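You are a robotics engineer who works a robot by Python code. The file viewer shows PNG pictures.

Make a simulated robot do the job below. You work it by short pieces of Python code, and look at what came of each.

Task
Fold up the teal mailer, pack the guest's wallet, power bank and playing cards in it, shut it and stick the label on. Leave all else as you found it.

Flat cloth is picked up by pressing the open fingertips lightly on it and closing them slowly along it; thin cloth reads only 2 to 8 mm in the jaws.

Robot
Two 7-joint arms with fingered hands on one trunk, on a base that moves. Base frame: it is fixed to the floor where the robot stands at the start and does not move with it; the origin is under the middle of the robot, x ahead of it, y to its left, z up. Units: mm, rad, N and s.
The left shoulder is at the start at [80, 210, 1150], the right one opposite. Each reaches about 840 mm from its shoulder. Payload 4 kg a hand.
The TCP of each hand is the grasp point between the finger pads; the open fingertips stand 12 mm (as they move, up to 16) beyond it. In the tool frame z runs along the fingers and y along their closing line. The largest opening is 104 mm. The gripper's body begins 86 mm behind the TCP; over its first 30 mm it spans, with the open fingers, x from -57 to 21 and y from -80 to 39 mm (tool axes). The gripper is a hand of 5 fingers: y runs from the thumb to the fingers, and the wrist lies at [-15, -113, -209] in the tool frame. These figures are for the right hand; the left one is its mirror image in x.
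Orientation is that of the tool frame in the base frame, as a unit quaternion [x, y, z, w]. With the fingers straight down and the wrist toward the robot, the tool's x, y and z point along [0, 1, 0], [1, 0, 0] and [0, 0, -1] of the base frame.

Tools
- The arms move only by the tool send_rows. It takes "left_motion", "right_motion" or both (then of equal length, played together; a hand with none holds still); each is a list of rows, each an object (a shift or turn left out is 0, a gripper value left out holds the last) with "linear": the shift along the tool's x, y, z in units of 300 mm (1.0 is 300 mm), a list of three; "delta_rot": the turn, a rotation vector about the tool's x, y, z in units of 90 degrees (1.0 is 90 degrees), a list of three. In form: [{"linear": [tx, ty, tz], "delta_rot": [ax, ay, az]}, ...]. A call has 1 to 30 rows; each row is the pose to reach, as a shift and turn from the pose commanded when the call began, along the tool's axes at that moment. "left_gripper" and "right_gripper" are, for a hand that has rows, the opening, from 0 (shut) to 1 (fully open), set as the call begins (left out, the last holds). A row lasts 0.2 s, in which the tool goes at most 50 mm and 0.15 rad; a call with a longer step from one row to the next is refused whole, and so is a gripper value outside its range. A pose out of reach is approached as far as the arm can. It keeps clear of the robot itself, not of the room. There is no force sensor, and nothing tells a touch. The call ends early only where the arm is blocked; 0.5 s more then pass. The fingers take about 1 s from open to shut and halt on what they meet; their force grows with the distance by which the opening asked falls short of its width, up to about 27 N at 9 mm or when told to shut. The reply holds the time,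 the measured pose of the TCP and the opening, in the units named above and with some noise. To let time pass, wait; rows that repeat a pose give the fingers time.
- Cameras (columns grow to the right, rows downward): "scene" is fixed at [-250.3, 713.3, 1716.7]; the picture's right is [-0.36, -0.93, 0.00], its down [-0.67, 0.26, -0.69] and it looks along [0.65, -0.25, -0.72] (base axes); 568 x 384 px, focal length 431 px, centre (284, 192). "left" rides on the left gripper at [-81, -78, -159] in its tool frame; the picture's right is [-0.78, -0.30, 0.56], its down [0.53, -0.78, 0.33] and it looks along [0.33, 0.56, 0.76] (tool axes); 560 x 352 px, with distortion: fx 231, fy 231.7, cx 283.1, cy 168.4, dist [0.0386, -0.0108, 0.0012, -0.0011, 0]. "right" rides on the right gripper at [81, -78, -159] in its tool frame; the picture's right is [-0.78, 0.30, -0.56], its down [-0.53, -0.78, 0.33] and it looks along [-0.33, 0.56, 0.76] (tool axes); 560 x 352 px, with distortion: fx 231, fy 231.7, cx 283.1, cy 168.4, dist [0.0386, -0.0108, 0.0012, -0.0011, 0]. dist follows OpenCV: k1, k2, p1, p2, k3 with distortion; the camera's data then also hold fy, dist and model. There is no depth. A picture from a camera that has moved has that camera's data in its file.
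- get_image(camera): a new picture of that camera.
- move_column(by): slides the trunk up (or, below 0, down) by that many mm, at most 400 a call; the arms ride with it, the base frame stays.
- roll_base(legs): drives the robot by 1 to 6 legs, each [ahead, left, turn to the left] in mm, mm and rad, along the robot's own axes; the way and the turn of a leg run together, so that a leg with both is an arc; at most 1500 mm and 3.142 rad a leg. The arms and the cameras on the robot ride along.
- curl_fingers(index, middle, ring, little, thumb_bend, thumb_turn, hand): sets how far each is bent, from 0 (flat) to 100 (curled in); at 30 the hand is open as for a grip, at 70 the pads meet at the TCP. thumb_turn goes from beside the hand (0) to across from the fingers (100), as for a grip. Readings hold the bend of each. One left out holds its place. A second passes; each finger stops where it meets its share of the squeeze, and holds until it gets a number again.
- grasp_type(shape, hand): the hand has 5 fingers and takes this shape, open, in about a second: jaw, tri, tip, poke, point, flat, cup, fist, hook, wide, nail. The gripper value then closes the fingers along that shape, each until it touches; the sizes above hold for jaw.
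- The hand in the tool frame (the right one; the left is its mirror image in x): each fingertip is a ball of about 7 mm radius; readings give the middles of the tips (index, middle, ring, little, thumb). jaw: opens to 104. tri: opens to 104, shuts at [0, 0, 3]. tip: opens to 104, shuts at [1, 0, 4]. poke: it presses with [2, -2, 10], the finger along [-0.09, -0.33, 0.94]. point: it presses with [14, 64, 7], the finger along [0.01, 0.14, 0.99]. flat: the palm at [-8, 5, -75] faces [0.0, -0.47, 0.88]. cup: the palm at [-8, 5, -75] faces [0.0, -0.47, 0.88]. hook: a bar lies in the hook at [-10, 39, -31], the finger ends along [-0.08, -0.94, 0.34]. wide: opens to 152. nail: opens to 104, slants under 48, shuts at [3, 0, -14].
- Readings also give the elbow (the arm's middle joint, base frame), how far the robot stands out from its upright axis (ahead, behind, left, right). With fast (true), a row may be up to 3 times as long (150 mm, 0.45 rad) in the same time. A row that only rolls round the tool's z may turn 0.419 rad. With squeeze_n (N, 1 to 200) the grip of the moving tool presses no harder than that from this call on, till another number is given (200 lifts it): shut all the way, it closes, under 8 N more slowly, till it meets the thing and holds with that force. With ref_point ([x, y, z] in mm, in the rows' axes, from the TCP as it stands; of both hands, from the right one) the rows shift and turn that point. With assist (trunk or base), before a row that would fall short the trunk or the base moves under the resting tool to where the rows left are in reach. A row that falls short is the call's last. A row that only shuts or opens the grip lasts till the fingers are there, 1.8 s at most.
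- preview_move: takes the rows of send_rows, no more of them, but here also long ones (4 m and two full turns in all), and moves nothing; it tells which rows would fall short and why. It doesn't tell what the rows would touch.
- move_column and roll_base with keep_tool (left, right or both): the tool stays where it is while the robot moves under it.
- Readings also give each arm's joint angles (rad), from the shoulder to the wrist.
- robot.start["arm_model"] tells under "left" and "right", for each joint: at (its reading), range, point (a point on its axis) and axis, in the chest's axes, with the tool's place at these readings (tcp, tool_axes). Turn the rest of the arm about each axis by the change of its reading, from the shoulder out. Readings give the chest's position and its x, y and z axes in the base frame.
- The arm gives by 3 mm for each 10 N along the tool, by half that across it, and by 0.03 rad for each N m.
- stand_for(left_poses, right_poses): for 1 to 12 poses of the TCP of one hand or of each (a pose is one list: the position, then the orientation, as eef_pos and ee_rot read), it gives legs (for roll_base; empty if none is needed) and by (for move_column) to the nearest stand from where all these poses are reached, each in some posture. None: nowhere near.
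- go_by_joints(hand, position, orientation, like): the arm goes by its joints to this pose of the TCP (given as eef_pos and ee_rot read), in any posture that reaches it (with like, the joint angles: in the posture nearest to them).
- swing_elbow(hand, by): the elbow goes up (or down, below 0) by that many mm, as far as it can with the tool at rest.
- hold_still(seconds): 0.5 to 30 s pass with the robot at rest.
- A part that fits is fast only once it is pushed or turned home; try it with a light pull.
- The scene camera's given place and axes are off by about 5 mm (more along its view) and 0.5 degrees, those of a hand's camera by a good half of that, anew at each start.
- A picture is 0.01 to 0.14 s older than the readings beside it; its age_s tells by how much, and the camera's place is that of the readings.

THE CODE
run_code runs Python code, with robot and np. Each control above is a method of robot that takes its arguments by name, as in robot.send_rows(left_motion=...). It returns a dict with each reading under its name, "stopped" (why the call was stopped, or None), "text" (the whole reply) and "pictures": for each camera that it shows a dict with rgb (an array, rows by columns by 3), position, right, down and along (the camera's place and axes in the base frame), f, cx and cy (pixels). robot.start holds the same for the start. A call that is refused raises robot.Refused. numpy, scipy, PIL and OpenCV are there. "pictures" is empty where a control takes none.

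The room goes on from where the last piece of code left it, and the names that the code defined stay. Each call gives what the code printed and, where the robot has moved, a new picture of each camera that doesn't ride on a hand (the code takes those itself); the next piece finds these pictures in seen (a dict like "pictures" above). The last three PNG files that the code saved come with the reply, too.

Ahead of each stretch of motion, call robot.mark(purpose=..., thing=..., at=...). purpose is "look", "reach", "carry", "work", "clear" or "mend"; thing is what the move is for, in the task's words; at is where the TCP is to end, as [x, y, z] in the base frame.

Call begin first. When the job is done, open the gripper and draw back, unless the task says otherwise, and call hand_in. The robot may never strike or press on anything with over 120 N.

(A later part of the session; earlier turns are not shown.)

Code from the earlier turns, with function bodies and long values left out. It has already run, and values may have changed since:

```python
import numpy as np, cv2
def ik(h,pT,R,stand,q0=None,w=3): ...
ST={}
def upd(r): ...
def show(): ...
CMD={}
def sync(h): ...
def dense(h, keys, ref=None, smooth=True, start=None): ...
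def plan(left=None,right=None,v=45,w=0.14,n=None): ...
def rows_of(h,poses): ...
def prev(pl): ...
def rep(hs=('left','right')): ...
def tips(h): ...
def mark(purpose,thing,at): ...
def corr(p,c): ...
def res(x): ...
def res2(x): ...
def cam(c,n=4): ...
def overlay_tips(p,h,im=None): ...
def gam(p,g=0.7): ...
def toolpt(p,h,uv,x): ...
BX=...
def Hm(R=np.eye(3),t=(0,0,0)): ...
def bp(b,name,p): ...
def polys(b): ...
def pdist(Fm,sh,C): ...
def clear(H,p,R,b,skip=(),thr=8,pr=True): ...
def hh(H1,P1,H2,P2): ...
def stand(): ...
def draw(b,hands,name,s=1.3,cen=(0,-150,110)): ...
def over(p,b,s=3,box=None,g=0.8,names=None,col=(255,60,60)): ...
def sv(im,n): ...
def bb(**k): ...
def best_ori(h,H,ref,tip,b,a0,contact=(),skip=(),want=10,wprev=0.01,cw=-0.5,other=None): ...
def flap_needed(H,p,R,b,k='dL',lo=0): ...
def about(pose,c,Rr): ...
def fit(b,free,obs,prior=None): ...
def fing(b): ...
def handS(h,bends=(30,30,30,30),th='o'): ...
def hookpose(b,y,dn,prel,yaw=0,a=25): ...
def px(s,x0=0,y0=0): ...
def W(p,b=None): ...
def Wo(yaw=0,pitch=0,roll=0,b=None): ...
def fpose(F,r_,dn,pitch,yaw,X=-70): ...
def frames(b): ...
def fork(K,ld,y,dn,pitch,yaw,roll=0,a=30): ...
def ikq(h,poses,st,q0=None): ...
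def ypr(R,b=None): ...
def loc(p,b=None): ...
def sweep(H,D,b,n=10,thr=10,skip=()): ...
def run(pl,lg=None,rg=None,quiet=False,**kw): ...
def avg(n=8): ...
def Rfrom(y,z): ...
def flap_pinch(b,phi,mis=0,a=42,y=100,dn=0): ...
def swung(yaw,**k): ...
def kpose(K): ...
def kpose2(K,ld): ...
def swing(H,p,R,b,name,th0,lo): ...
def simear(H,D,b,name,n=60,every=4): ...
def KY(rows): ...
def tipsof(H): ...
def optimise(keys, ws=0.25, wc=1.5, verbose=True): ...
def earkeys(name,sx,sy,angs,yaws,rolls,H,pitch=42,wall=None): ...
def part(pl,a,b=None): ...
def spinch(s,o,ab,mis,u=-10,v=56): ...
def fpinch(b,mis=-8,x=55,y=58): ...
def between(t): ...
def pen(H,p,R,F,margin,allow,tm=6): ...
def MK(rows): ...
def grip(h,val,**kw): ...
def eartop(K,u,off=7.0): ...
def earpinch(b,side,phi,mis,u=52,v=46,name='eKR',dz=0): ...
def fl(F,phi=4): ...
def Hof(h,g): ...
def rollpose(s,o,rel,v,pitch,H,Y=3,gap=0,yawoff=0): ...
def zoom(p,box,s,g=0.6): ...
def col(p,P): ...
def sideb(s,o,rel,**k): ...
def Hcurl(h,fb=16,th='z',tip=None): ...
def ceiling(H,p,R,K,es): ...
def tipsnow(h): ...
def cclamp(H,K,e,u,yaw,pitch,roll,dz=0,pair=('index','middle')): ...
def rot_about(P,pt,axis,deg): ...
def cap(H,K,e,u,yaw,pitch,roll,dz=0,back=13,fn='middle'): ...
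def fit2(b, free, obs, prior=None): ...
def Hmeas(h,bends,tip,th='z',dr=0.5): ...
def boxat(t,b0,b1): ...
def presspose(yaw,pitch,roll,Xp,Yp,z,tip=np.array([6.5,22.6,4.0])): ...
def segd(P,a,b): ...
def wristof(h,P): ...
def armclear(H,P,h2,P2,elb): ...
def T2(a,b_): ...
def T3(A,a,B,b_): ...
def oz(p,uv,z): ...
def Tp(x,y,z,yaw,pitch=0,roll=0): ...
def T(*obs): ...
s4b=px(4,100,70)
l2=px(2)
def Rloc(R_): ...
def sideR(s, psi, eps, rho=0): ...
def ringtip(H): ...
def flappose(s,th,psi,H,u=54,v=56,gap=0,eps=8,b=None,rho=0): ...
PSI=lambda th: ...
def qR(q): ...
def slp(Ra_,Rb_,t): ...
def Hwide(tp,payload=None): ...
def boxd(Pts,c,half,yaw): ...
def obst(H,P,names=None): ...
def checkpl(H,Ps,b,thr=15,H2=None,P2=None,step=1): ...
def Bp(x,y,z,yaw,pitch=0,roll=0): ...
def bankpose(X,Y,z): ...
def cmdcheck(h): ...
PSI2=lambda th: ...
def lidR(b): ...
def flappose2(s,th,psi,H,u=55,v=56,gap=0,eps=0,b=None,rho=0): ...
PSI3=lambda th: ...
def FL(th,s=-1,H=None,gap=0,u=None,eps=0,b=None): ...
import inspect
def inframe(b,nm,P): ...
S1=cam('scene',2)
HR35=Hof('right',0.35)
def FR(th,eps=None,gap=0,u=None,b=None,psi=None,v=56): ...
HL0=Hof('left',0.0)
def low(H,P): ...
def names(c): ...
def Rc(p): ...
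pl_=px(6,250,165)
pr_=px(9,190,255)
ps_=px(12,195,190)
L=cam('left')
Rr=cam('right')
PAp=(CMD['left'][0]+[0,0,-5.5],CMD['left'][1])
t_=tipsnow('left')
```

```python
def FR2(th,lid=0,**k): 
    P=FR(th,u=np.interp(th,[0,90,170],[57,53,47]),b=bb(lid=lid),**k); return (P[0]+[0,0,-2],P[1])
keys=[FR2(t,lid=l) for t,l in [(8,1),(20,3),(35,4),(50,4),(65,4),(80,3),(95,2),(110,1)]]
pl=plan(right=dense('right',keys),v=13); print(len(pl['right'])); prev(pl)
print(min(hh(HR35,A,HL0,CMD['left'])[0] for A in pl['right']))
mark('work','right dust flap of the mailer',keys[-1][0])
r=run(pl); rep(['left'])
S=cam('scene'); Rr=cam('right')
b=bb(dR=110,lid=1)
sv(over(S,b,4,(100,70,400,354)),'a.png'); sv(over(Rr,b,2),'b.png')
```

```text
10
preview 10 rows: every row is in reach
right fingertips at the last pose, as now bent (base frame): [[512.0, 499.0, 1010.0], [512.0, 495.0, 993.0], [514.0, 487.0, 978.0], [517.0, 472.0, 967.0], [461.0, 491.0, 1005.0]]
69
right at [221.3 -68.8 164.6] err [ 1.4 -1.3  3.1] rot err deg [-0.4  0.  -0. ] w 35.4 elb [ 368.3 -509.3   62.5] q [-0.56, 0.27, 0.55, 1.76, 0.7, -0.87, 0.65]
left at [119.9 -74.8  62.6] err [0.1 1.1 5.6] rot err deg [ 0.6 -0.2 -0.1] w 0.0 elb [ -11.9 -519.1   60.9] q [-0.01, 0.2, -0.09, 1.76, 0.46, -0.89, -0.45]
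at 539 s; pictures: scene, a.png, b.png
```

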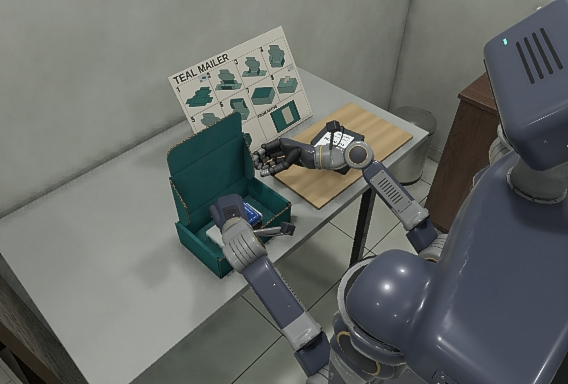

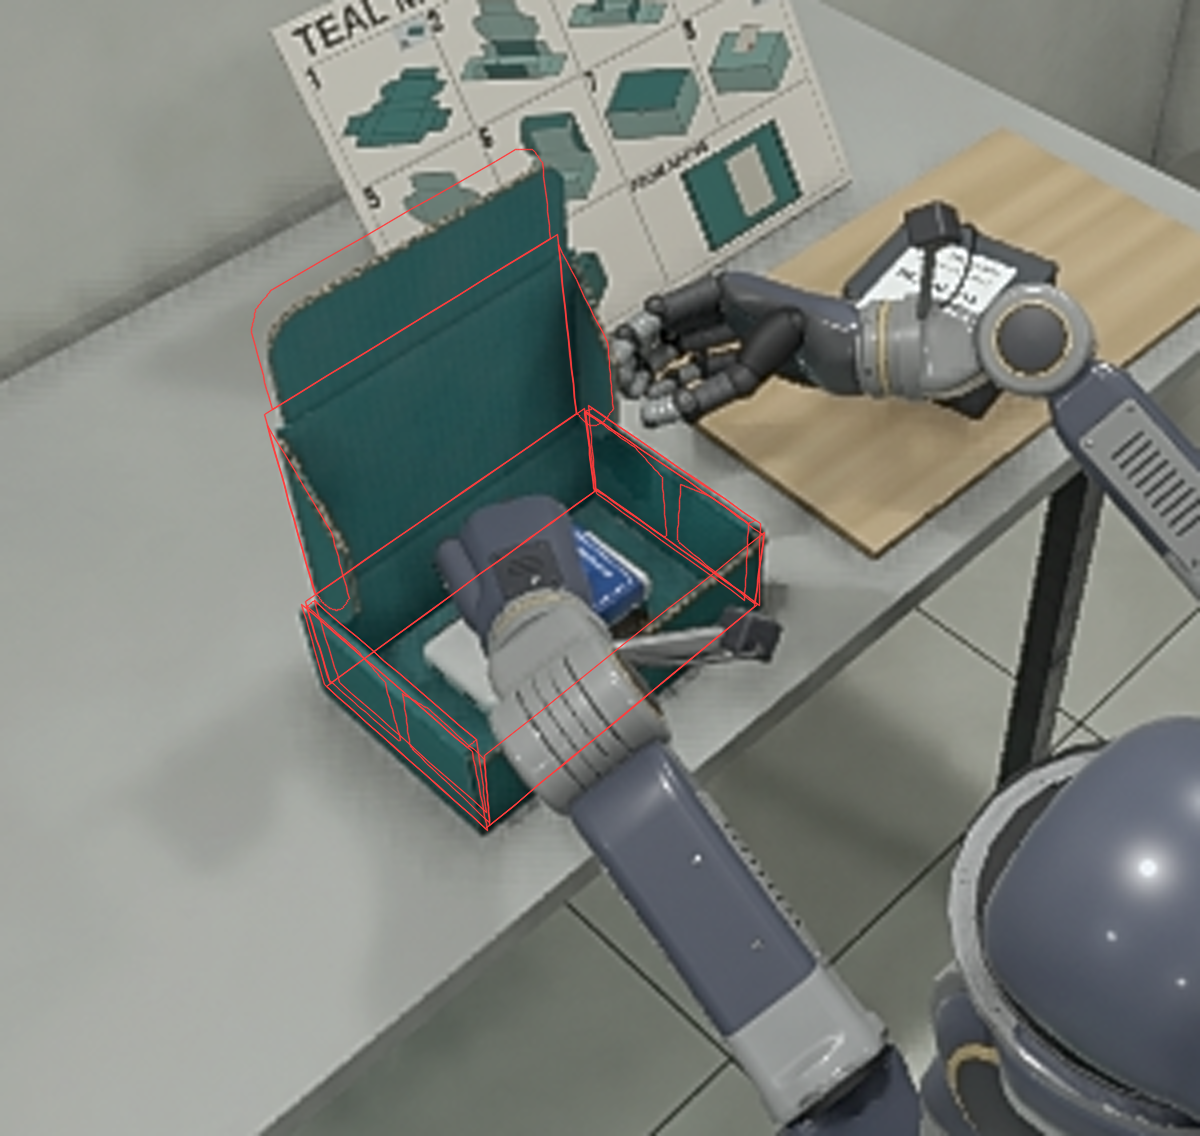

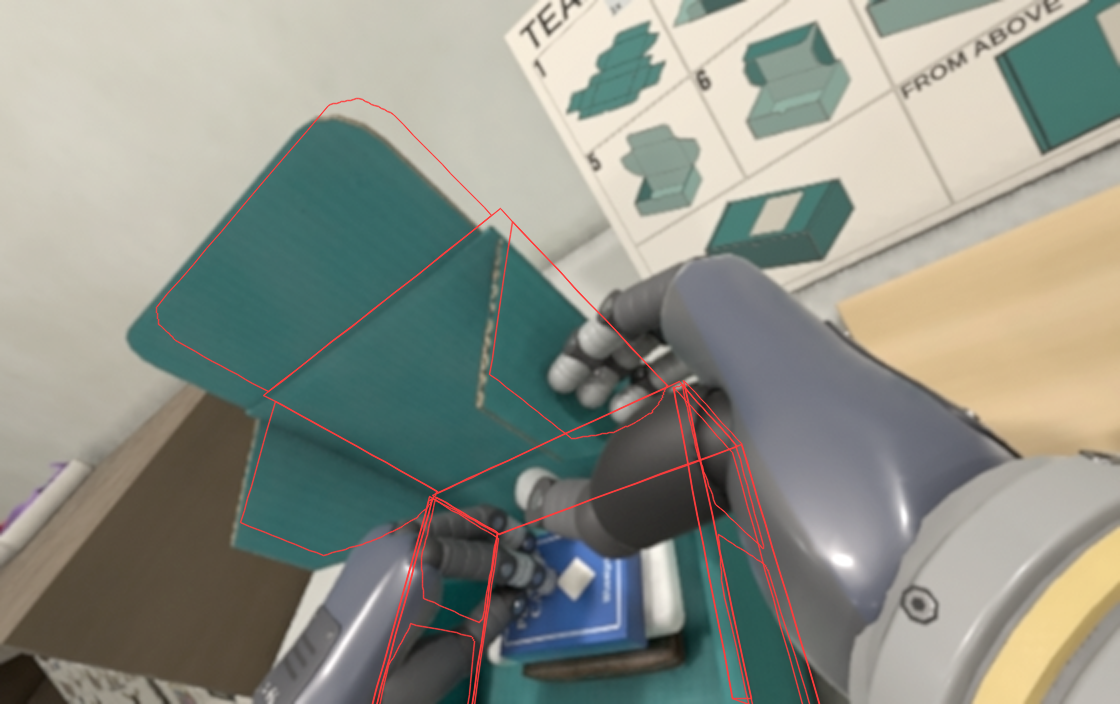

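```python
b=fit(bb(lid=6,dR=110),['lid','dR','dL'],[(S,'lid',(-107.5,149),s4b(278,428)),(Rr,'lid',(107.5,149),l2(492,226)),(Rr,'dR',(70,117),l2(480,406)),(Rr,'dL',(-70,117),l2(232,545)),(Rr,'lid',(-107.5,149),l2(247,410))])
print(inframe(b,'dR',tipsnow('right')[0]).round(1))
def FR3(th,lid,u): 
    P=FR(th,u=u,b=bb(lid=lid)); return (P[0]+[0,0,-2],P[1])
keys=[FR3(*a) for a in [(122,2,48),(135,1,46),(148,-1,45),(158,-3,45),(164,-4,45)]]
pl=plan(right=dense('right',keys),v=12); print(len(pl['right'])); prev(pl)
hm=min(hh(HR35,A,HL0,CMD['left'])[0] for A in pl['right']); print(hm, clear(HR35,*keys[-1],bb(lid=-4,dR=164),thr=20))
assert hm>15
mark('work','right dust flap of the mailer',keys[-1][0])
r=run(pl); rep(['left'])
S=cam('scene'); Rr=cam('right')
b=bb(dR=164,lid=-4)
sv(over(S,b,4,(100,70,400,354)),'a.png'); sv(over(Rr,b,2),'b.png')
```

```text
{'lid': 6.9, 'dR': 119.7, 'dL': 63.6} rms 1.03
[[ 43.   92.7 -13.3]
 [ 43.1  75.8 -18. ]
 [ 42.7  61.1 -26.6]
 [ 38.5  50.4 -41.7]
 [ 92.5  92.2 -25.1]]
6
preview 6 rows: every row is in reach
right fingertips at the last pose, as now bent (base frame): [[528.0, 549.0, 1011.0], [527.0, 545.0, 995.0], [525.0, 538.0, 979.0], [526.0, 523.0, 968.0], [478.0, 550.0, 1010.0]]
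42 lid:14(index3) dR:-0(index3)
right at [177.6 -33.1 165.8] err [ 0.7 -2.1  0.5] rot err deg [-0.5  0.1  0.4] w 34.7 elb [ 338.8 -493.3   69. ] q [-0.74, 0.38, 0.56, 1.66, 0.27, -0.72, 1.06]
left at [119.8 -74.7  62.6] err [-0.1  1.2  5.6] rot err deg [ 0.6 -0.2 -0.1] w 0.0 elb [ -12.8 -516.2   61.6] q [-0.01, 0.2, -0.09, 1.76, 0.46, -0.89, -0.45]
at 541 s; pictures: scene, a.png, b.png
```

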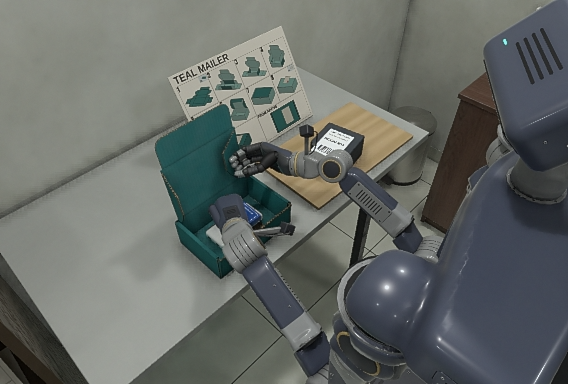

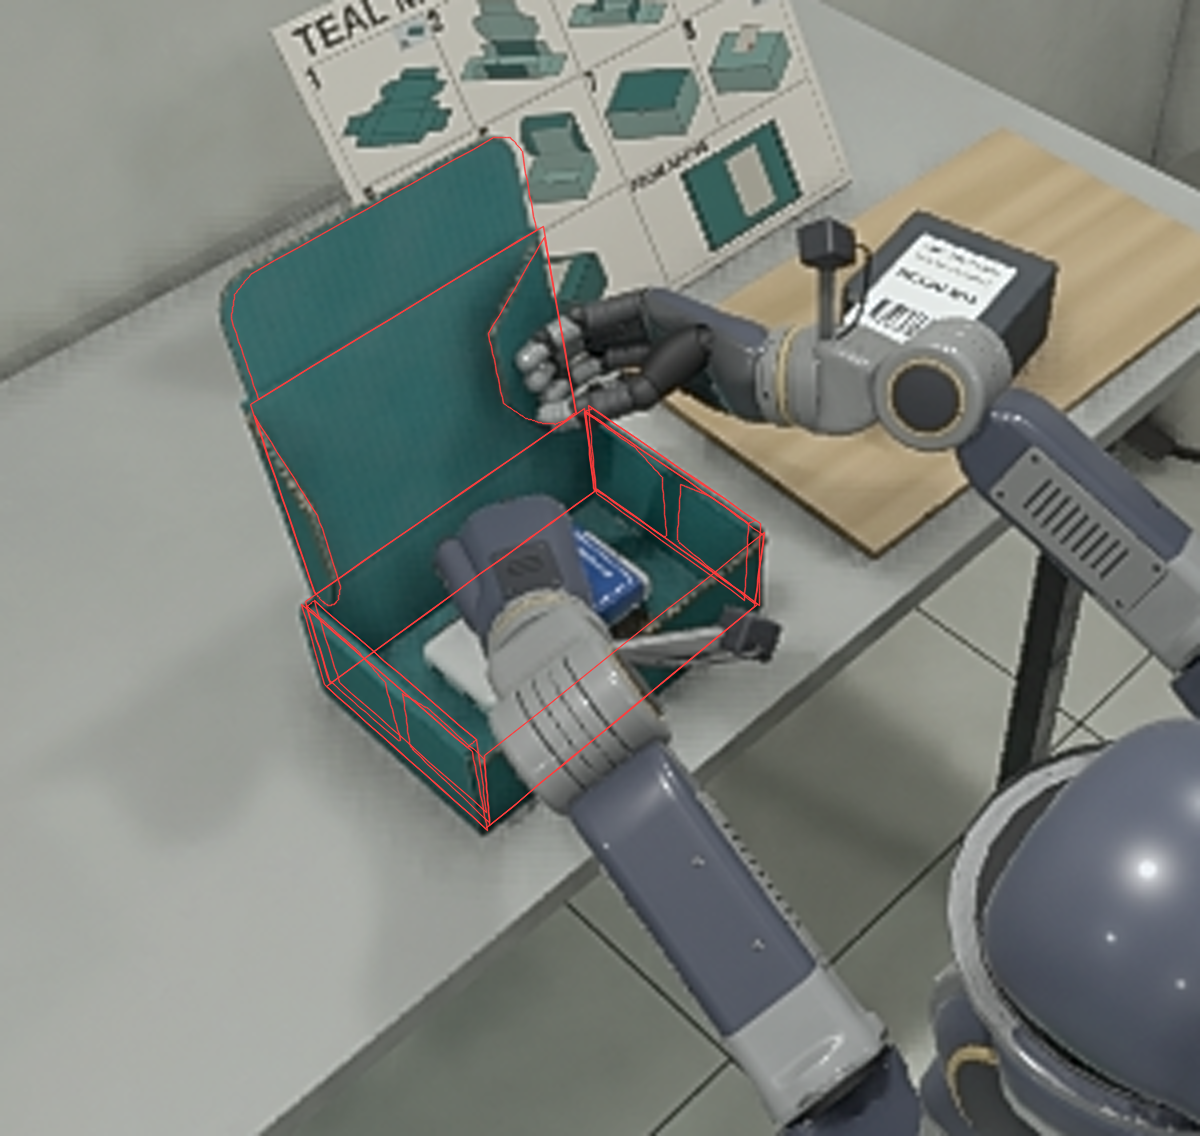

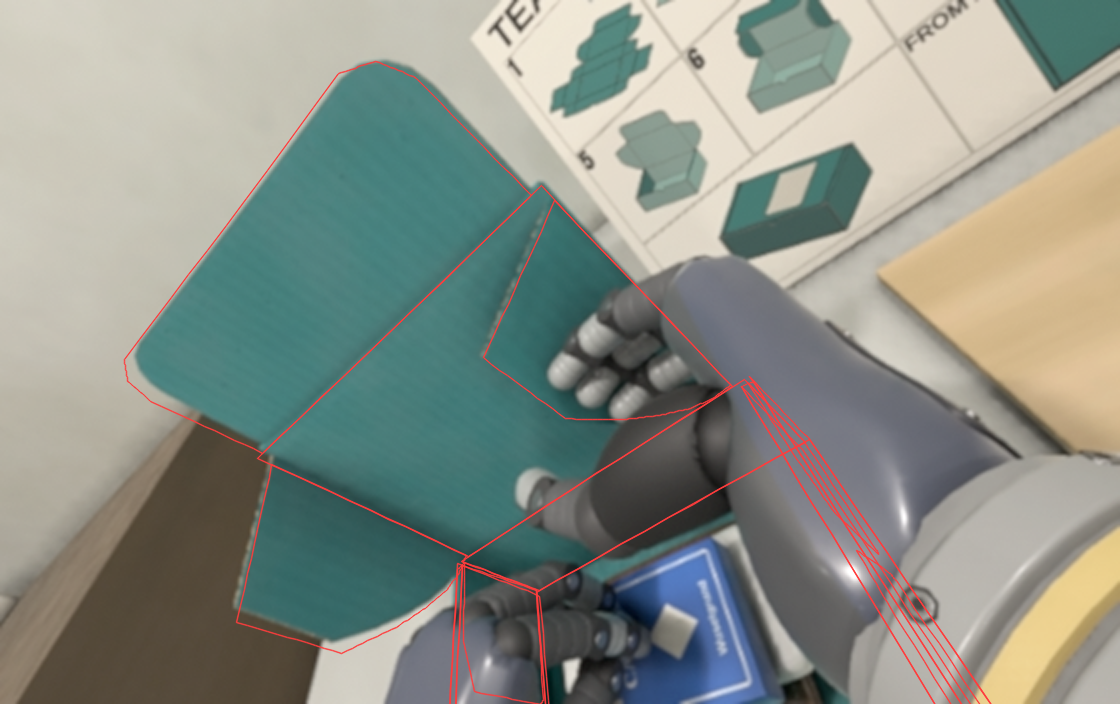

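```python
HS=Hof('right',0.42); A_,N_=HS
for nm in ('thumb3','thumb2','thumb1','thenar','index3','index2','index1'): print(nm,A_[N_==nm].round(1).tolist())
def thumbpose(lid,phi,pitch,r,H=HS,x=0,gap=0,yaw=0,roll=0,b=None):
    b=dict(b or BX); b.update(lid=lid,tuck=phi); Rm=Wo(yaw,pitch,roll); tt=tipsof(H)['thumb']
    c=bp(b,'tuck',[x,r,-(0.9+tt[3]+gap)]); return (c-Rm@tt[:3],Rm),b
seq=[(2,0,5,60),(3,20,5,59),(4,45,0,56),(5,70,-5,53),(5,90,-8,51),(8,100,-5,50),(20,102,3,47),(35,102,10,44),(50,102,17,41),(62,102,22,38),(72,102,25,36)]
PP=[]
for lid,phi,pitch,r_ in seq:
    P,bt=thumbpose(lid,phi,pitch,r_); PP.append((f'{lid},{phi}',P))
    ft=inframe(bt,'lid',P[0]+tipsof(HS)['middle'][:3]@P[1].T)[0]
    print(lid,phi,loc(P[0]).round(0),clear(HS,*P,bt,thr=20),'finger on lid',ft.round(0),'tuck tip',loc(bp(bt,'tuck',[0,73,0])).round(0))
st=stand(); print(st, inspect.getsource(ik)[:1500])
for dz_ in (0,130,260):
    print('dz',dz_); ikq('right',[PP[i] for i in (0,3,5,8,10)],st+[0,0,dz_],np.array([0,0.9,-0.8,1.3,0,-0.9,0]))
```

```text
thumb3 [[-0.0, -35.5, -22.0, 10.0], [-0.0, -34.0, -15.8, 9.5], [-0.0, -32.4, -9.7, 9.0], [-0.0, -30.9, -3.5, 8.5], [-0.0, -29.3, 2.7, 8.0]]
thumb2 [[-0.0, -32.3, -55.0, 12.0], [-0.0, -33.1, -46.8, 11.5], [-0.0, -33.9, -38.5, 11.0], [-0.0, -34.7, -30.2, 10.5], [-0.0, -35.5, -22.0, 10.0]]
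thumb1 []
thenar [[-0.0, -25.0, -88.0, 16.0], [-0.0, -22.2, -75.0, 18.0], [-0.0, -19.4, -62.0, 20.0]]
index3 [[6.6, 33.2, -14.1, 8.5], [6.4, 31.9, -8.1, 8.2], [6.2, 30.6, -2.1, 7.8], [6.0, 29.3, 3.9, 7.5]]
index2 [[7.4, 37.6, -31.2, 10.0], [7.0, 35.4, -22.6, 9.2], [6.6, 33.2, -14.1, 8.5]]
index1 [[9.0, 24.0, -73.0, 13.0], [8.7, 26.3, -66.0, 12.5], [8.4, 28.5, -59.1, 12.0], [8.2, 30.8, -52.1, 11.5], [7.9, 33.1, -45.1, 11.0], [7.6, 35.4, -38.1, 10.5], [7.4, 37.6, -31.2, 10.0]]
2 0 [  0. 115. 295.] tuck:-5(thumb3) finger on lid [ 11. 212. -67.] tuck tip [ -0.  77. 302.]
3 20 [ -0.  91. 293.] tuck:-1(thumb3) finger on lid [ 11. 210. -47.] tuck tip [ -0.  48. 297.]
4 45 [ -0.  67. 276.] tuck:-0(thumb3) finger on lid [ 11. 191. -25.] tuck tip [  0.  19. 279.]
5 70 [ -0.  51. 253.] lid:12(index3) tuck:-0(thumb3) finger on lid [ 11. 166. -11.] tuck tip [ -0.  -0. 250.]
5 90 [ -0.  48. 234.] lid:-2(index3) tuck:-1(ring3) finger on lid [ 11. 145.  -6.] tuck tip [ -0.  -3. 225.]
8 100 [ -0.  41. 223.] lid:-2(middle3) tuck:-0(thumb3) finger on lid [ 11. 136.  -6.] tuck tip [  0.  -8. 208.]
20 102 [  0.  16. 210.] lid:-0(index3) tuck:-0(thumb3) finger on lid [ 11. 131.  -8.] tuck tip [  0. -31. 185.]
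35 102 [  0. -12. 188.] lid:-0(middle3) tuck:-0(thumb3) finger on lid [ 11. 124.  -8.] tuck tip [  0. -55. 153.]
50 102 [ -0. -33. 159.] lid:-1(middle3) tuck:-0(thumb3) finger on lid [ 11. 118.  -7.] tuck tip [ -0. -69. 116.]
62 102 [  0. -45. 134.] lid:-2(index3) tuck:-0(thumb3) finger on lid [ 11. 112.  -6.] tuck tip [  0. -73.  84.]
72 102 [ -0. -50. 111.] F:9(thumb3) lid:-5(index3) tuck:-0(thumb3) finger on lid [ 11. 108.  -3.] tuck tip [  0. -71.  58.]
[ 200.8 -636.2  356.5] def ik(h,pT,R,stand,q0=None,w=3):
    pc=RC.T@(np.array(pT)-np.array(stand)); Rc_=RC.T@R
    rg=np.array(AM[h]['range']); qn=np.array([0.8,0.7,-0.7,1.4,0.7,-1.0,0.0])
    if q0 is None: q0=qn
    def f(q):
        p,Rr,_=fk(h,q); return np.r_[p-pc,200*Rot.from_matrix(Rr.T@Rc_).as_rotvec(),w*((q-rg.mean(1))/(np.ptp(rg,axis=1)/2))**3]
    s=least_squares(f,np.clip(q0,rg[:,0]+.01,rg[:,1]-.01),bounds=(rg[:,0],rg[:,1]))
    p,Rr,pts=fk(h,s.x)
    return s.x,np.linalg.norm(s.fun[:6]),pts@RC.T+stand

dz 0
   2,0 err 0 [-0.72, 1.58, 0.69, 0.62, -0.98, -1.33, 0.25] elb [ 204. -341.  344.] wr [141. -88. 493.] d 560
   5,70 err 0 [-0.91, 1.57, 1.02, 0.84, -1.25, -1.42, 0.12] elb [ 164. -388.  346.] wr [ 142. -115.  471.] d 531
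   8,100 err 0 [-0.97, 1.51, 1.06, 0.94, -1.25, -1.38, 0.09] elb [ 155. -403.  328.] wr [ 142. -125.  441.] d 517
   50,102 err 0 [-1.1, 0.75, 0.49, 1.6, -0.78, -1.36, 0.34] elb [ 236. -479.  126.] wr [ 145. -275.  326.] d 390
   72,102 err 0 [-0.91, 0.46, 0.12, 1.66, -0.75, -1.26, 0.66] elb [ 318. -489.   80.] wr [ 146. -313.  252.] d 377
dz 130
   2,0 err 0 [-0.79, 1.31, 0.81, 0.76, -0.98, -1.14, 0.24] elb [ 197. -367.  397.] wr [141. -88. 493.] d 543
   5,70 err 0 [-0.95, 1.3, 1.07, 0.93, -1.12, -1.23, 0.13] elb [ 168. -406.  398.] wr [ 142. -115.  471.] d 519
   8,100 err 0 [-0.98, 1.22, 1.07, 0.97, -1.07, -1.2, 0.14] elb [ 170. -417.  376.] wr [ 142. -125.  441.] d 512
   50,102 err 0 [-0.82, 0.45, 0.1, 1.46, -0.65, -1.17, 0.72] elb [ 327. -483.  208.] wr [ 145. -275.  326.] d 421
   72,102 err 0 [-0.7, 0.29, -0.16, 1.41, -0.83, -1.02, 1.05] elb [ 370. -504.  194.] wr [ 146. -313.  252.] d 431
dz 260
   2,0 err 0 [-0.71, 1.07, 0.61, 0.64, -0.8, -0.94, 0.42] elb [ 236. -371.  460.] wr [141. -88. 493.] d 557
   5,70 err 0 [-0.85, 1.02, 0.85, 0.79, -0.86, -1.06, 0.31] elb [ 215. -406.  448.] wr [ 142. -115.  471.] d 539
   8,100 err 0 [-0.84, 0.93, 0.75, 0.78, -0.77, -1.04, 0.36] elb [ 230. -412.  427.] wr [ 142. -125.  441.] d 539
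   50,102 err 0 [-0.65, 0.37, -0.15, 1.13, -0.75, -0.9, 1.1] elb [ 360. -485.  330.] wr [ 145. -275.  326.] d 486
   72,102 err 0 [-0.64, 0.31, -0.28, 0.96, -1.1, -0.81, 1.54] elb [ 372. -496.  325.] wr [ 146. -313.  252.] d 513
at 541 s; pictures: none, as the robot has not moved
```

```python
bmx=fit(bb(lid=-5,dR=162),['lid','dR'],[(S,'lid',(-107.5,149),s4b(243,402)),(Rr,'lid',(107.5,149),l2(540,182)),(Rr,'dR',(70,117),l2(484,355)),(Rr,'lid',(-107.5,149),l2(261,445))])
keys=[FR3(*a) for a in [(150,1,47),(132,2,50),(115,3,53),(100,3,57)]]
Pq=FR(86,u=66,gap=6,b=bb(lid=3)); Pq2=(Pq[0]+np.array([22,-26,4.]),Pq[1]); keys+=[Pq,Pq2]
b=bb(lid=2,dR=83)
print(clear(HR35,*Pq2,b,thr=30),obst(HR35,Pq2))
for dz_ in (30,60,90,130): print(dz_,clear(HR35,Pq2[0]+[0,0,dz_],Pq2[1],b,thr=30),'|',clear(HL0,CMD['left'][0]+[0,0,dz_],CMD['left'][1],bb(lid=5,dR=83),thr=40))
pl=plan(right=dense('right',keys),v=28); print(len(pl['right'])); prev(pl)
print(min(hh(HR35,A,HL0,CMD['left'])[0] for A in pl['right']))
```

```text
{'lid': -6.5, 'dR': 158.8} rms 0.73
dR:28(index3) {'disp': (98, 'palm'), 'label': (68, 'palm'), 'card': 232}
30 dR:28(index3) | 
60  | 
90  | 
130  | lid:40(little1) tuck:39(little1)
6
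preview 6 rows: every row is in reach
right fingertips at the last pose, as now bent (base frame): [[499.0, 437.0, 1013.0], [500.0, 433.0, 997.0], [501.0, 425.0, 982.0], [507.0, 411.0, 971.0], [449.0, 426.0, 1007.0]]
37
at 541 s; pictures: scene
```

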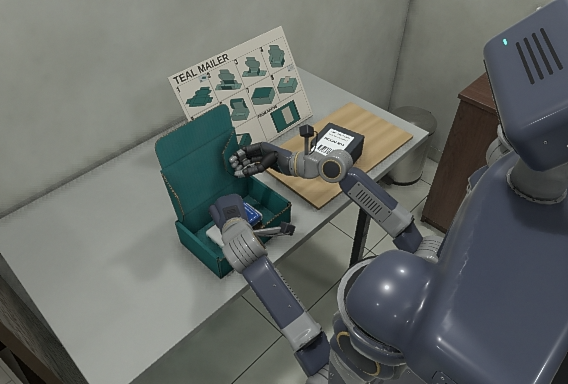

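```python
Px=(CMD['right'][0]+[-0.5,4.5,0],CMD['right'][1])
mark('work','right dust flap of the mailer',Px[0]); r=run({'right':[Px]},quiet=True)
pl=plan(right=dense('right',keys),v=28); mark('clear','right dust flap of the mailer',Pq2[0]); r=run(pl)
S=cam('scene'); Rr=cam('right'); L=cam('left')
b=bb(dR=83,lid=1)
sv(over(S,b,4,(100,70,400,354)),'a.png'); sv(over(Rr,b,2),'b.png'); sv(over(L,b,2),'c.png')
```

```text
right at [ 273.4 -106.4  168.3] err [ 0.7 -1.2  3.8] rot err deg [-0.5  0.1  0.1] w 35.6 elb [ 383.5 -524.2   58.5] q [-0.39, 0.19, 0.58, 1.86, 0.93, -1.08, 0.48]
at 544 s; pictures: scene, a.png, b.png, c.png
```

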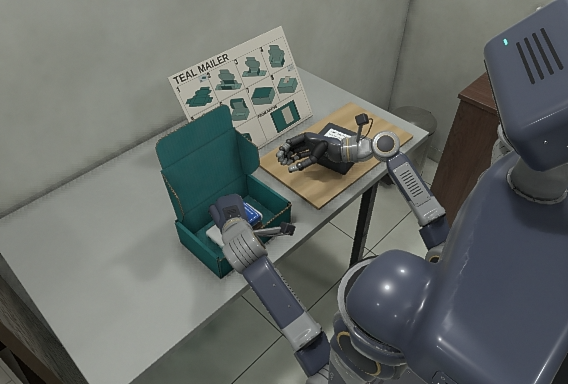

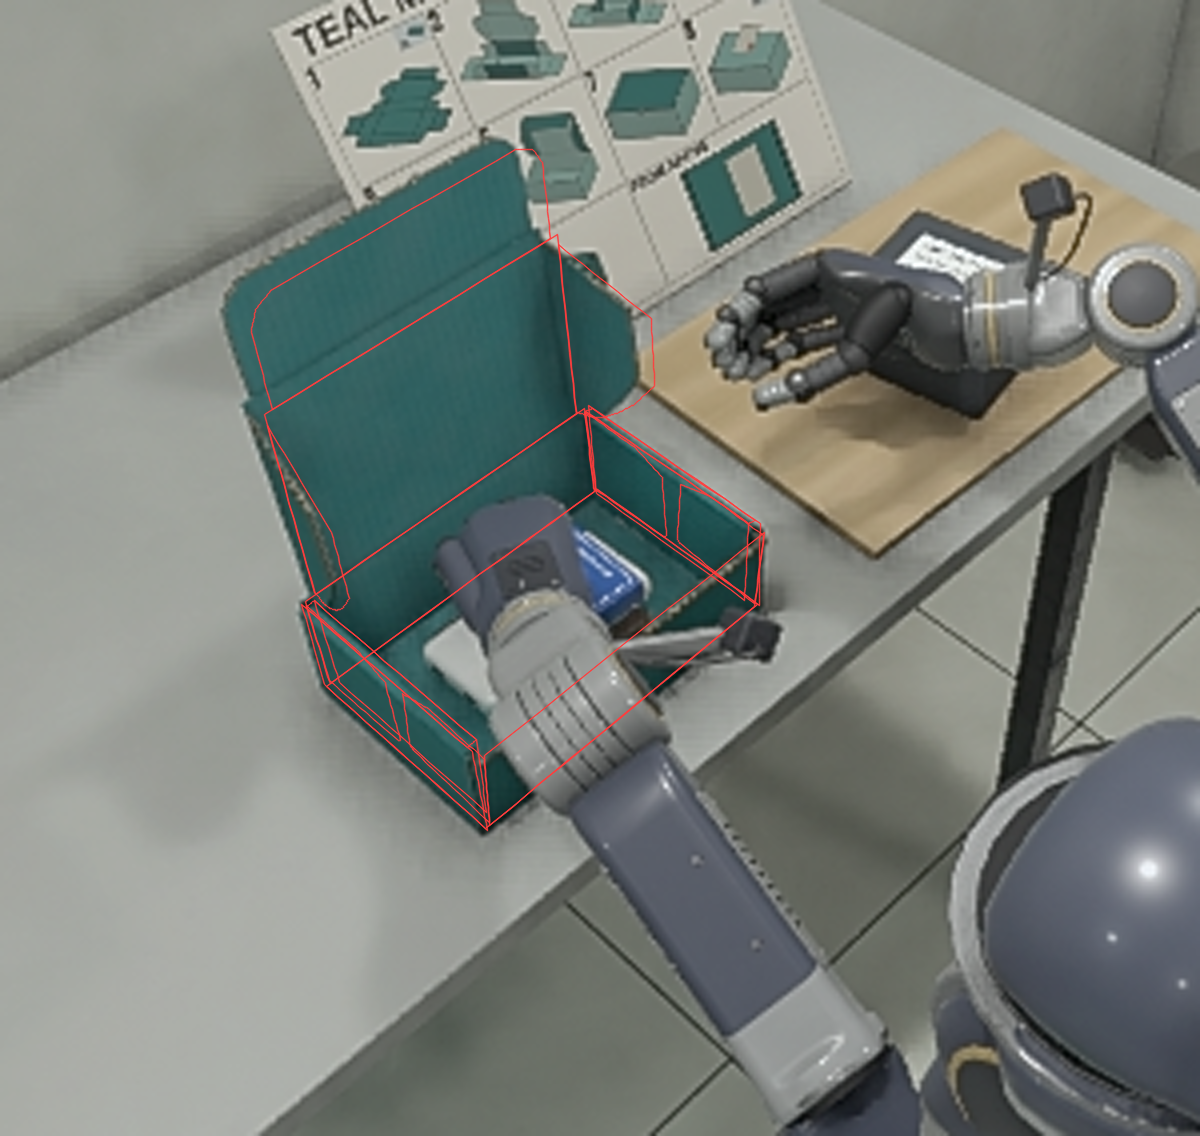

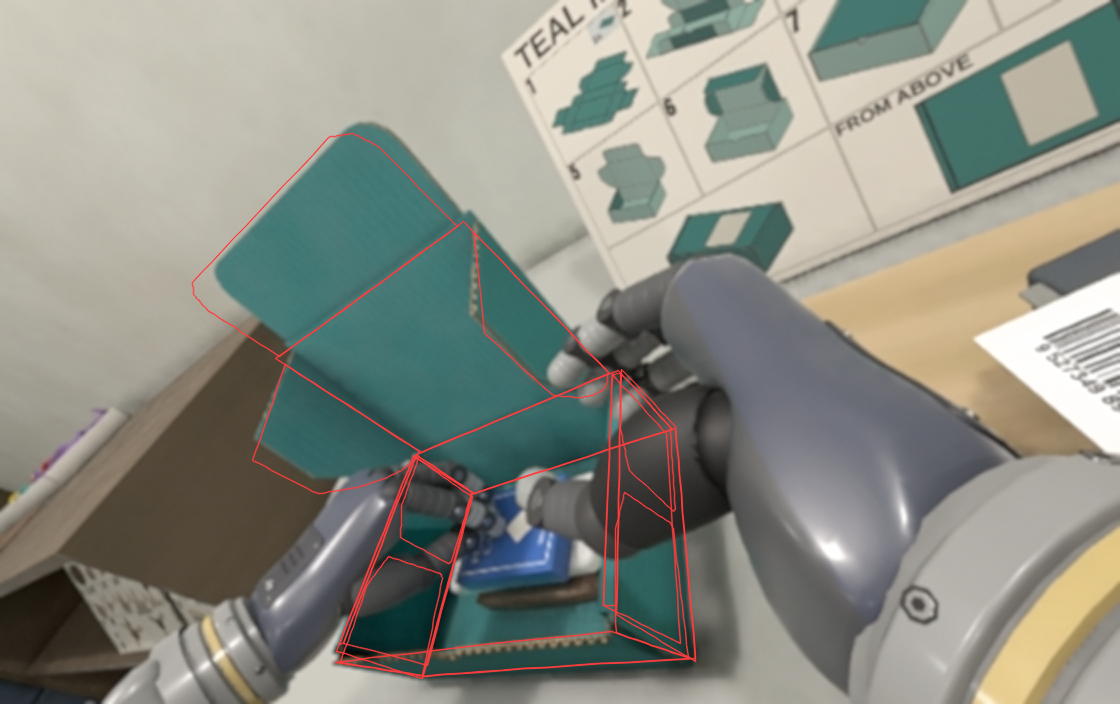

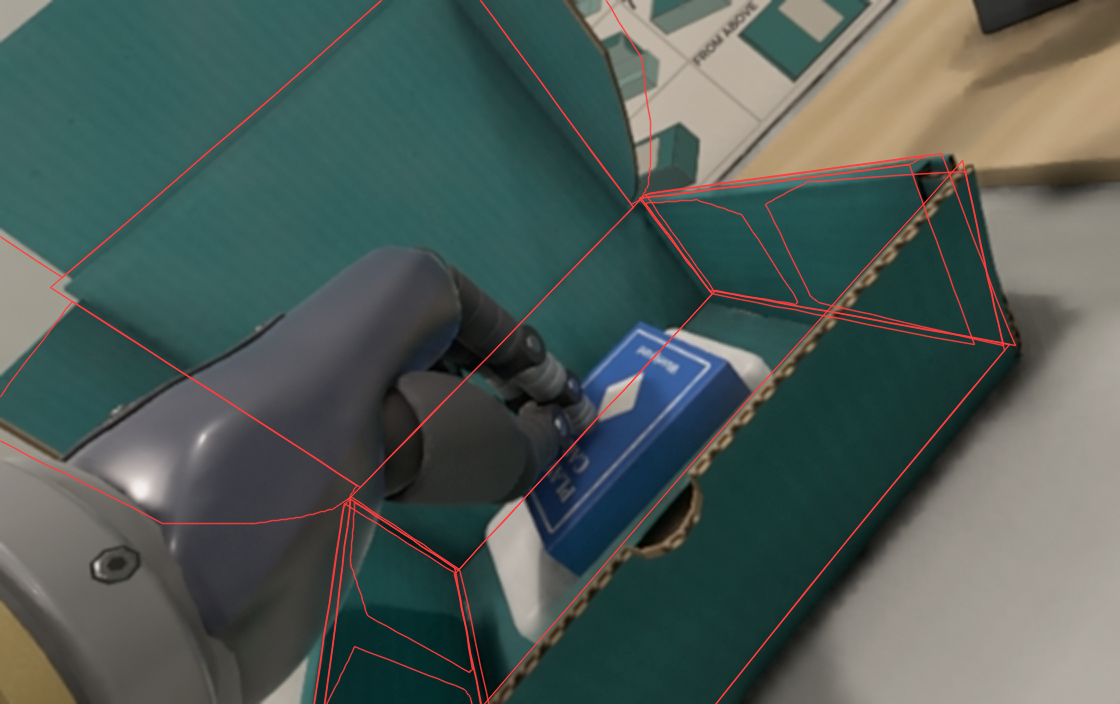

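```python
b=fit(bb(lid=-4,dR=88),['lid','dR','dL','tuck'],[(S,'lid',(-107.5,149),s4b(244,402)),(Rr,'lid',(107.5,149),l2(470,210)),(Rr,'dR',(70,117),l2(473,315)),(Rr,'lid',(-107.5,149),l2(290,343)),(S,'dR',(70,117),s4b(634,312)),(L,'dR',(70,63),l2(606,52)),(S,'dL',(-70,117),s4b(313,513)),(Rr,'dL',(-70,117),l2(254,438)),(S,'tuck',(-102,55),s4b(222,312))])
BX.update(b)
HB=Hof('left',0.25)
def bracepose(lid,v=130,x=-25,gap=0,psi=55,eps=-3):
    b=bb(lid=lid); Rm=sideR(-1,psi,eps); it=tipsof(HB)['index']; p=bp(b,'lid',[x,v,8.4])-Rm@it[:3]
    F_=frames(b)['lid']; q=inframe(b,'lid',p+HB[0][:,:3]@Rm.T); pen=(q[:,2]-HB[0][:,3]-0.9).min()
    return (p+F_[:3,2]*(gap-pen),Rm)
PB=bracepose(3)
for ph in (0,45,60,75,90): print(ph,clear(HB,*PB,bb(lid=3,tuck=ph),thr=40),hh(HB,PB,HS,thumbpose(3,ph,0,55)[0]))
print(loc(PB[0]))
ikq('left',[('brace',PB)],stand()+[0,0,130],np.array(ST['left_joint angles']))
sv(over(S,BX,4,(100,70,400,354)),'a.png'); sv(zoom(Rr,(240,170,380,345),6),'b.png')
```

```text
{'lid': -5.4, 'dR': 88.1, 'dL': 77.8, 'tuck': -3.7} rms 1.02
0 lid:-0(middle3) tuck:12(index3) dL:31(palm) (65, np.str_('index3'), np.str_('thumb3'))
45 lid:-0(middle3) tuck:12(index3) dL:31(palm) (54, np.str_('thumb3'), np.str_('thumb3'))
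60 lid:-0(middle3) tuck:12(index3) dL:31(palm) (43, np.str_('thumb3'), np.str_('thumb3'))
75 lid:-0(middle3) tuck:12(index3) dL:31(palm) (30, np.str_('thumb3'), np.str_('thumb3'))
90 lid:-0(middle3) tuck:3(palm) dL:31(palm) (16, np.str_('thumb2'), np.str_('thumb3'))
[-10.4  52.1 204. ]
   brace err 0 [-0.55, 0.13, 0.26, 1.35, 1.17, 0.38, 0.41] elb [   6. -544.  187.] wr [  93. -256.  178.] d 444
at 544 s; pictures: a.png, b.png
```

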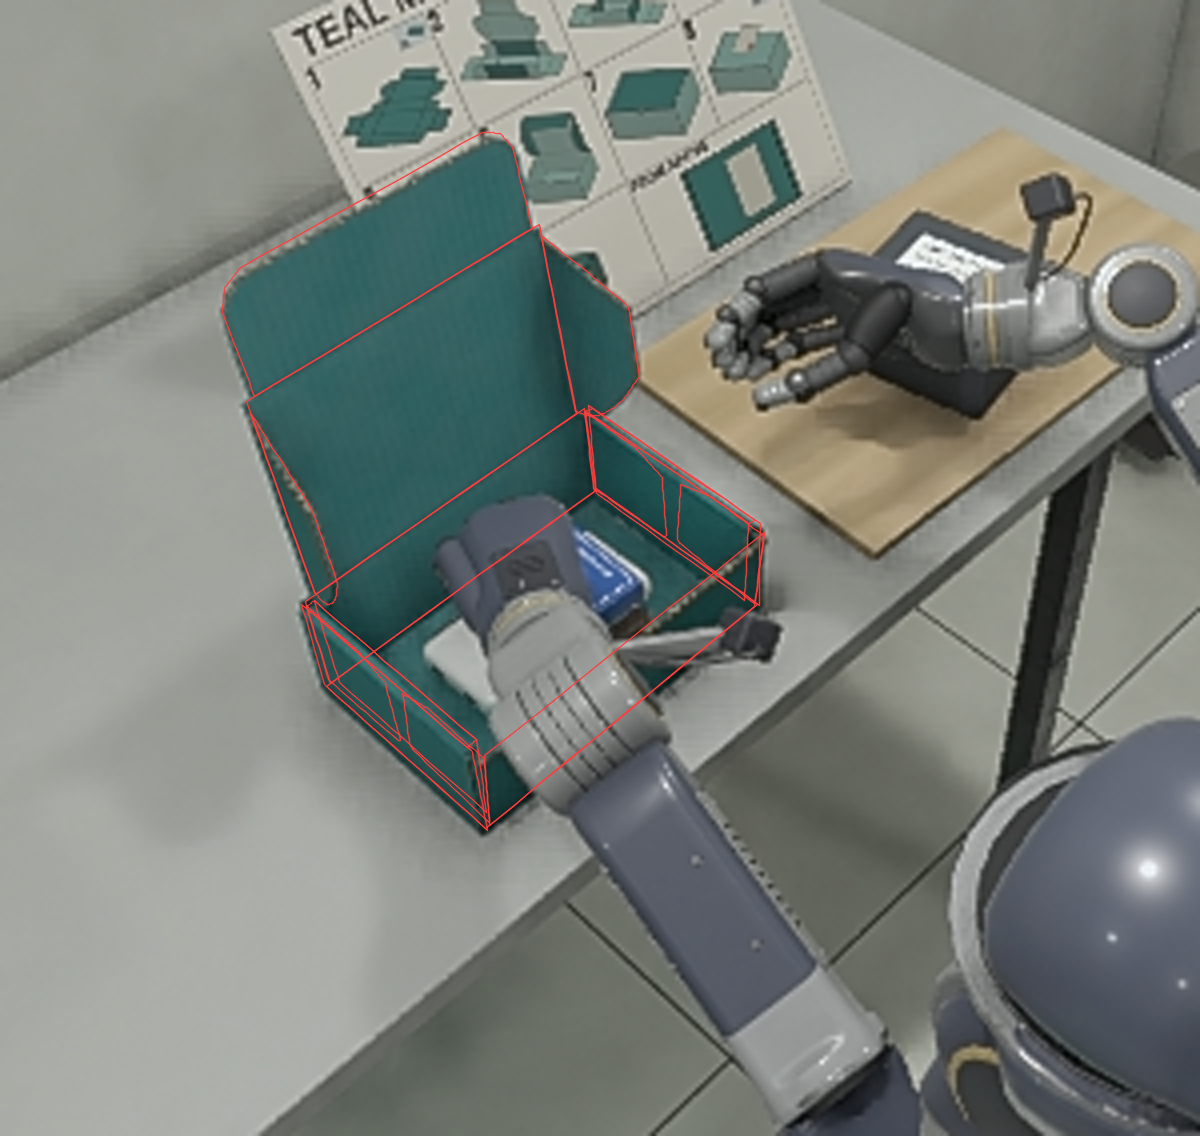

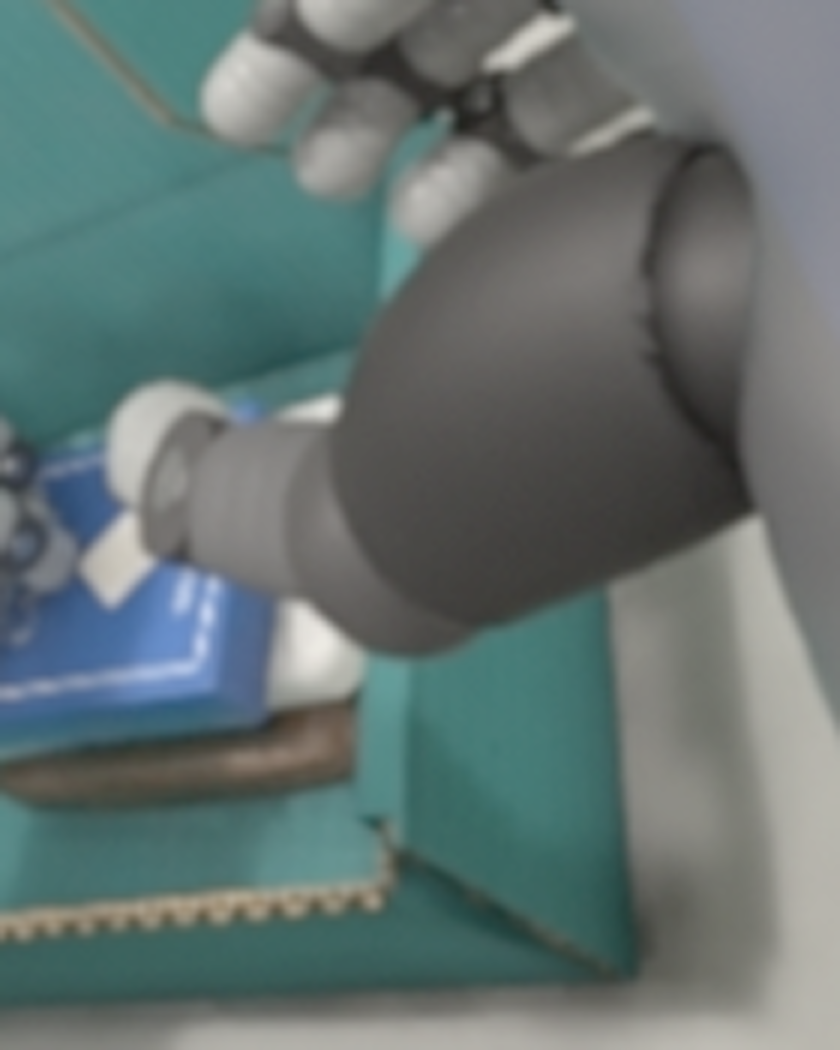

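```python
mark('reach','tuck flap of the mailer',CMD['right'][0]+[0,0,135])
r=upd(robot.move_column(by=135)); print(r['stopped'])
for h in('left','right'): sync(h)
rep(['left','right']); print(stand())
HSw=Hof('right',0.42)
def thumbpose2(lid,phi,pitch,r,gap=0,x=5):
    P,bt=thumbpose(lid,phi,pitch,r,x=x)
    q=inframe(bt,'tuck',P[0]+HS[0][:,:3]@P[1].T); F_=frames(bt)['tuck']
    for it in range(6):
        d=clear(HS,P[0],P[1],bt,pr=False)['tuck'][0]; P=(P[0]-F_[:3,2]*(gap-d),P[1])
    return P
PT0=thumbpose2(-5.4,-3.7,5,57,gap=7); print(loc(PT0[0]),clear(HS,*PT0,BX,thr=30),obst(HS,PT0))
Rs=CMD['right']
k1=(W([140,-10,335]),slp(Rs[1],PT0[1],0.3)); k2=(W([75,85,350]),slp(Rs[1],PT0[1],0.75)); k3=(PT0[0]+[8,8,32],PT0[1])
DR=dense('right',[k1,k2,k3,PT0])
PB=bracepose(2,v=127)
Ls=CMD['left']
DL=dense('left',[(W([-8,18,200]),slp(Ls[1],PB[1],0.7)),(PB[0]+[0,-12,0],PB[1]),PB])
pl=plan(left=DL,right=DR,v=42); print(len(pl['left']))
for i,(A,B) in enumerate(zip(pl['right'],pl['left'])):
    print(i,loc(A[0]).round(0),clear(HS,*A,BX,thr=22),'|',loc(B[0]).round(0),clear(HB,*B,BX,thr=25),'|',hh(HS,A,HB,B)[0],obst(HS,A)['card'])
prev(pl)
```

```text
None
left at [119.  -75.  190.9] err [0. 0. 0.] rot err deg [0. 0. 0.] w 0.0 elb [ -10.  -517.   194.8] q [0.0, 0.2, -0.1, 1.75, 0.45, -0.89, -0.45]
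right at [ 274.4 -104.7  300.9] err [0. 0. 0.] rot err deg [0. 0. 0.] w 35.6 elb [ 384.5 -519.2  195.7] q [-0.42, 0.19, 0.61, 1.86, 0.92, -1.08, 0.48]
[ 201.  -634.4  492.3]
[  5.  165.5 284.1] tuck:7(thumb2) {'disp': (378, 'little3'), 'label': (362, 'thumb3')}
16
0 [148. -34. 307.]  | [ -7.  -3. 192.]  | 135 302
1 [147. -30. 315.]  | [ -7.  -3. 193.]  | 141 304
2 [145. -24. 324.]  | [ -7.  -2. 194.]  | 148 304
3 [142. -15. 332.]  | [ -7.  -0. 195.]  | 155 302
4 [138.  -5. 337.]  | [ -7.   2. 196.]  | 160 297
5 [130.   8. 341.]  | [ -7.   4. 197.]  | 162 289
6 [119.  24. 344.]  | [ -7.   7. 198.]  | 159 278
7 [106.  42. 347.]  | [ -8.  10. 199.]  | 154 265
8 [ 91.  62. 349.]  | [ -8.  13. 199.]  | 149 250
9 [ 76.  83. 350.]  | [ -8.  16. 200.]  | 144 234
10 [ 60. 109. 347.]  | [ -8.  20. 200.]  | 140 211
11 [ 43. 136. 341.]  | [ -9.  23. 201.]  | 139 186
12 [ 26. 162. 330.]  | [-10.  28. 201.]  | 138 167
Traceback (most recent call last):
  File "code310", line 21, in <module>
    print(i,loc(A[0]).round(0),clear(HS,*A,BX,thr=22),'|',loc(B[0]).round(0),clear(HB,*B,BX,thr=25),'|',hh(HS,A,HB,B)[0],obst(HS,A)['card'])
                                                                                                                         ~~~~~~~~~~^^^^^^^^
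KeyError: 'card'
at 546 s; pictures: scene
```

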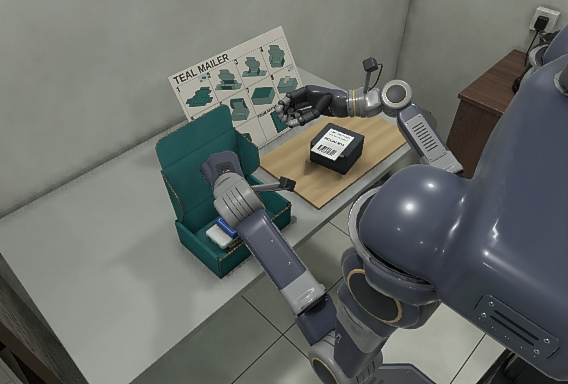

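```python
PT0=thumbpose2(-5.4,-3.7,8,60,gap=6); print(loc(PT0[0]),clear(HS,*PT0,BX,thr=30))
k1=(W([135,-5,335]),slp(Rs[1],PT0[1],0.35)); k2=(W([65,95,345]),slp(Rs[1],PT0[1],0.85)); k3=(PT0[0]+[6,-2,34],PT0[1])
DR=dense('right',[k1,k2,k3,PT0])
pl=plan(left=DL,right=DR,v=42); print(len(pl['left']))
for i,(A,B) in enumerate(zip(pl['right'],pl['left'])):
    print(i,loc(A[0]).round(0),clear(HS,*A,BX,thr=25),'|',loc(B[0]).round(0),clear(HB,*B,BX,thr=25),'|',hh(HS,A,HB,B)[0],obst(HS,A).get('card'))
prev(pl)
ikq('right',[('k3',k3),('PT0',PT0)],stand(),np.array([-0.7,1.2,0.7,0.7,-0.9,-1.1,0.3]))
```

```text
[  5.  164.8 288.8] tuck:6(thumb2)
16
0 [148. -34. 307.]  | [ -7.  -3. 192.]  | 135 301
1 [146. -30. 314.]  | [ -7.  -3. 193.]  | 140 303
2 [144. -24. 322.]  | [ -7.  -2. 194.]  | 146 303
3 [140. -15. 330.]  | [ -7.  -0. 195.]  | 152 302
4 [135.  -6. 335.]  | [ -7.   2. 196.]  | 156 297
5 [129.   6. 338.]  | [ -7.   4. 197.]  | 159 290
6 [120.  20. 340.]  | [ -7.   7. 198.]  | 157 280
7 [109.  36. 342.]  | [ -8.  10. 199.]  | 152 268
8 [ 95.  54. 344.]  | [ -8.  13. 199.]  | 146 255
9 [ 81.  74. 345.]  | [ -8.  16. 200.]  | 141 240
10 [ 66.  94. 345.]  | [ -8.  20. 200.]  | 137 224
11 [ 47. 120. 342.]  | [ -9.  23. 201.]  | 134 201
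12 [ 27. 146. 335.] tuck:20(thumb3) | [-10.  28. 201.]  | 132 185
13 [ 11. 163. 322.] tuck:19(thumb3) | [-11.  34. 201.]  | 125 None
14 [  6. 164. 302.] tuck:12(thumb3) | [-11.  41. 201.]  | 108 None
15 [  5. 165. 289.] tuck:6(thumb2) | [-10.  54. 201.] lid:14(middle3) | 89 None
preview 16 rows: every row is in reach
left fingertips at the last pose, as now bent (base frame): [[492.0, 607.0, 1050.0], [494.0, 612.0, 1034.0], [492.0, 611.0, 1017.0], [481.0, 614.0, 1000.0], [490.0, 612.0, 1042.0]]
right fingertips at the last pose, as now bent (base frame): [[615.0, 658.0, 1132.0], [623.0, 643.0, 1132.0], [629.0, 627.0, 1136.0], [636.0, 615.0, 1148.0], [572.0, 631.0, 1125.0]]
   k3 err 0 [-0.6, 1.38, 0.52, 0.52, -0.79, -1.09, 0.35] elb [ 238. -322.  420.] wr [151. -50. 514.] d 570
   PT0 err 0 [-0.59, 1.34, 0.47, 0.47, -0.75, -1.03, 0.41] elb [ 245. -322.  406.] wr [145. -48. 480.] d 574
at 546 s; pictures: scene
```

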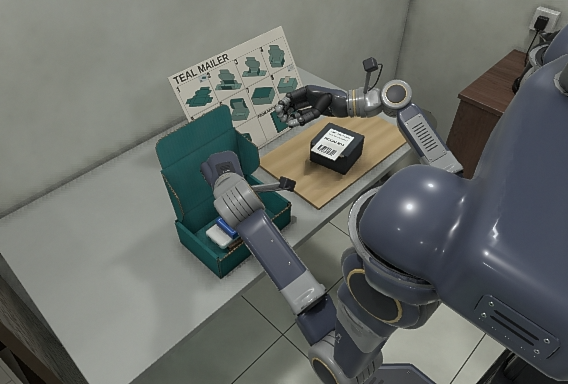

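```python
mark('reach','tuck flap of the mailer',PT0[0])
r=run(pl,lg=0.25,rg=0.29)
S=cam('scene'); Rr=cam('right'); L=cam('left')
print(tipsnow('right')[1].round(1), tipsnow('left')[1].round(1))
sv(over(S,BX,4,(100,70,400,354)),'a.png'); sv(over(Rr,BX,2),'b.png'); sv(over(L,BX,2),'c.png')
```

```text
left at [116.6 -18.7 203.5] err [ 2.2 -0.7  2.3] rot err deg [-0.  -0.1  0. ] w 24.2 elb [ -72.2 -505.3  201.9] q [0.64, 0.29, -1.28, 1.33, 1.58, 0.66, 0.33]
right at [126.2  90.  290.5] err [-1.2 -3.   1.7] rot err deg [ 0.3 -0.2 -0. ] w 42.0 elb [ 286.5 -304.5  393.3] q [-0.46, 1.29, -0.08, 0.53, -0.3, -1.12, 0.53]
[[  6.8  27.4   1.9]
 [-10.2  28.2   2. ]
 [-27.2  27.3  -2.2]
 [-41.5  31.1 -14.8]
 [  0.2 -31.5   0.7]] [[ -7.3  19.5   4.6]
 [  9.8  18.7   4.8]
 [ 26.6  20.1   0.7]
 [ 42.   21.2 -11.5]
 [ -1.3 -22.3   3.2]]
at 552 s; pictures: scene, a.png, b.png, c.png
```

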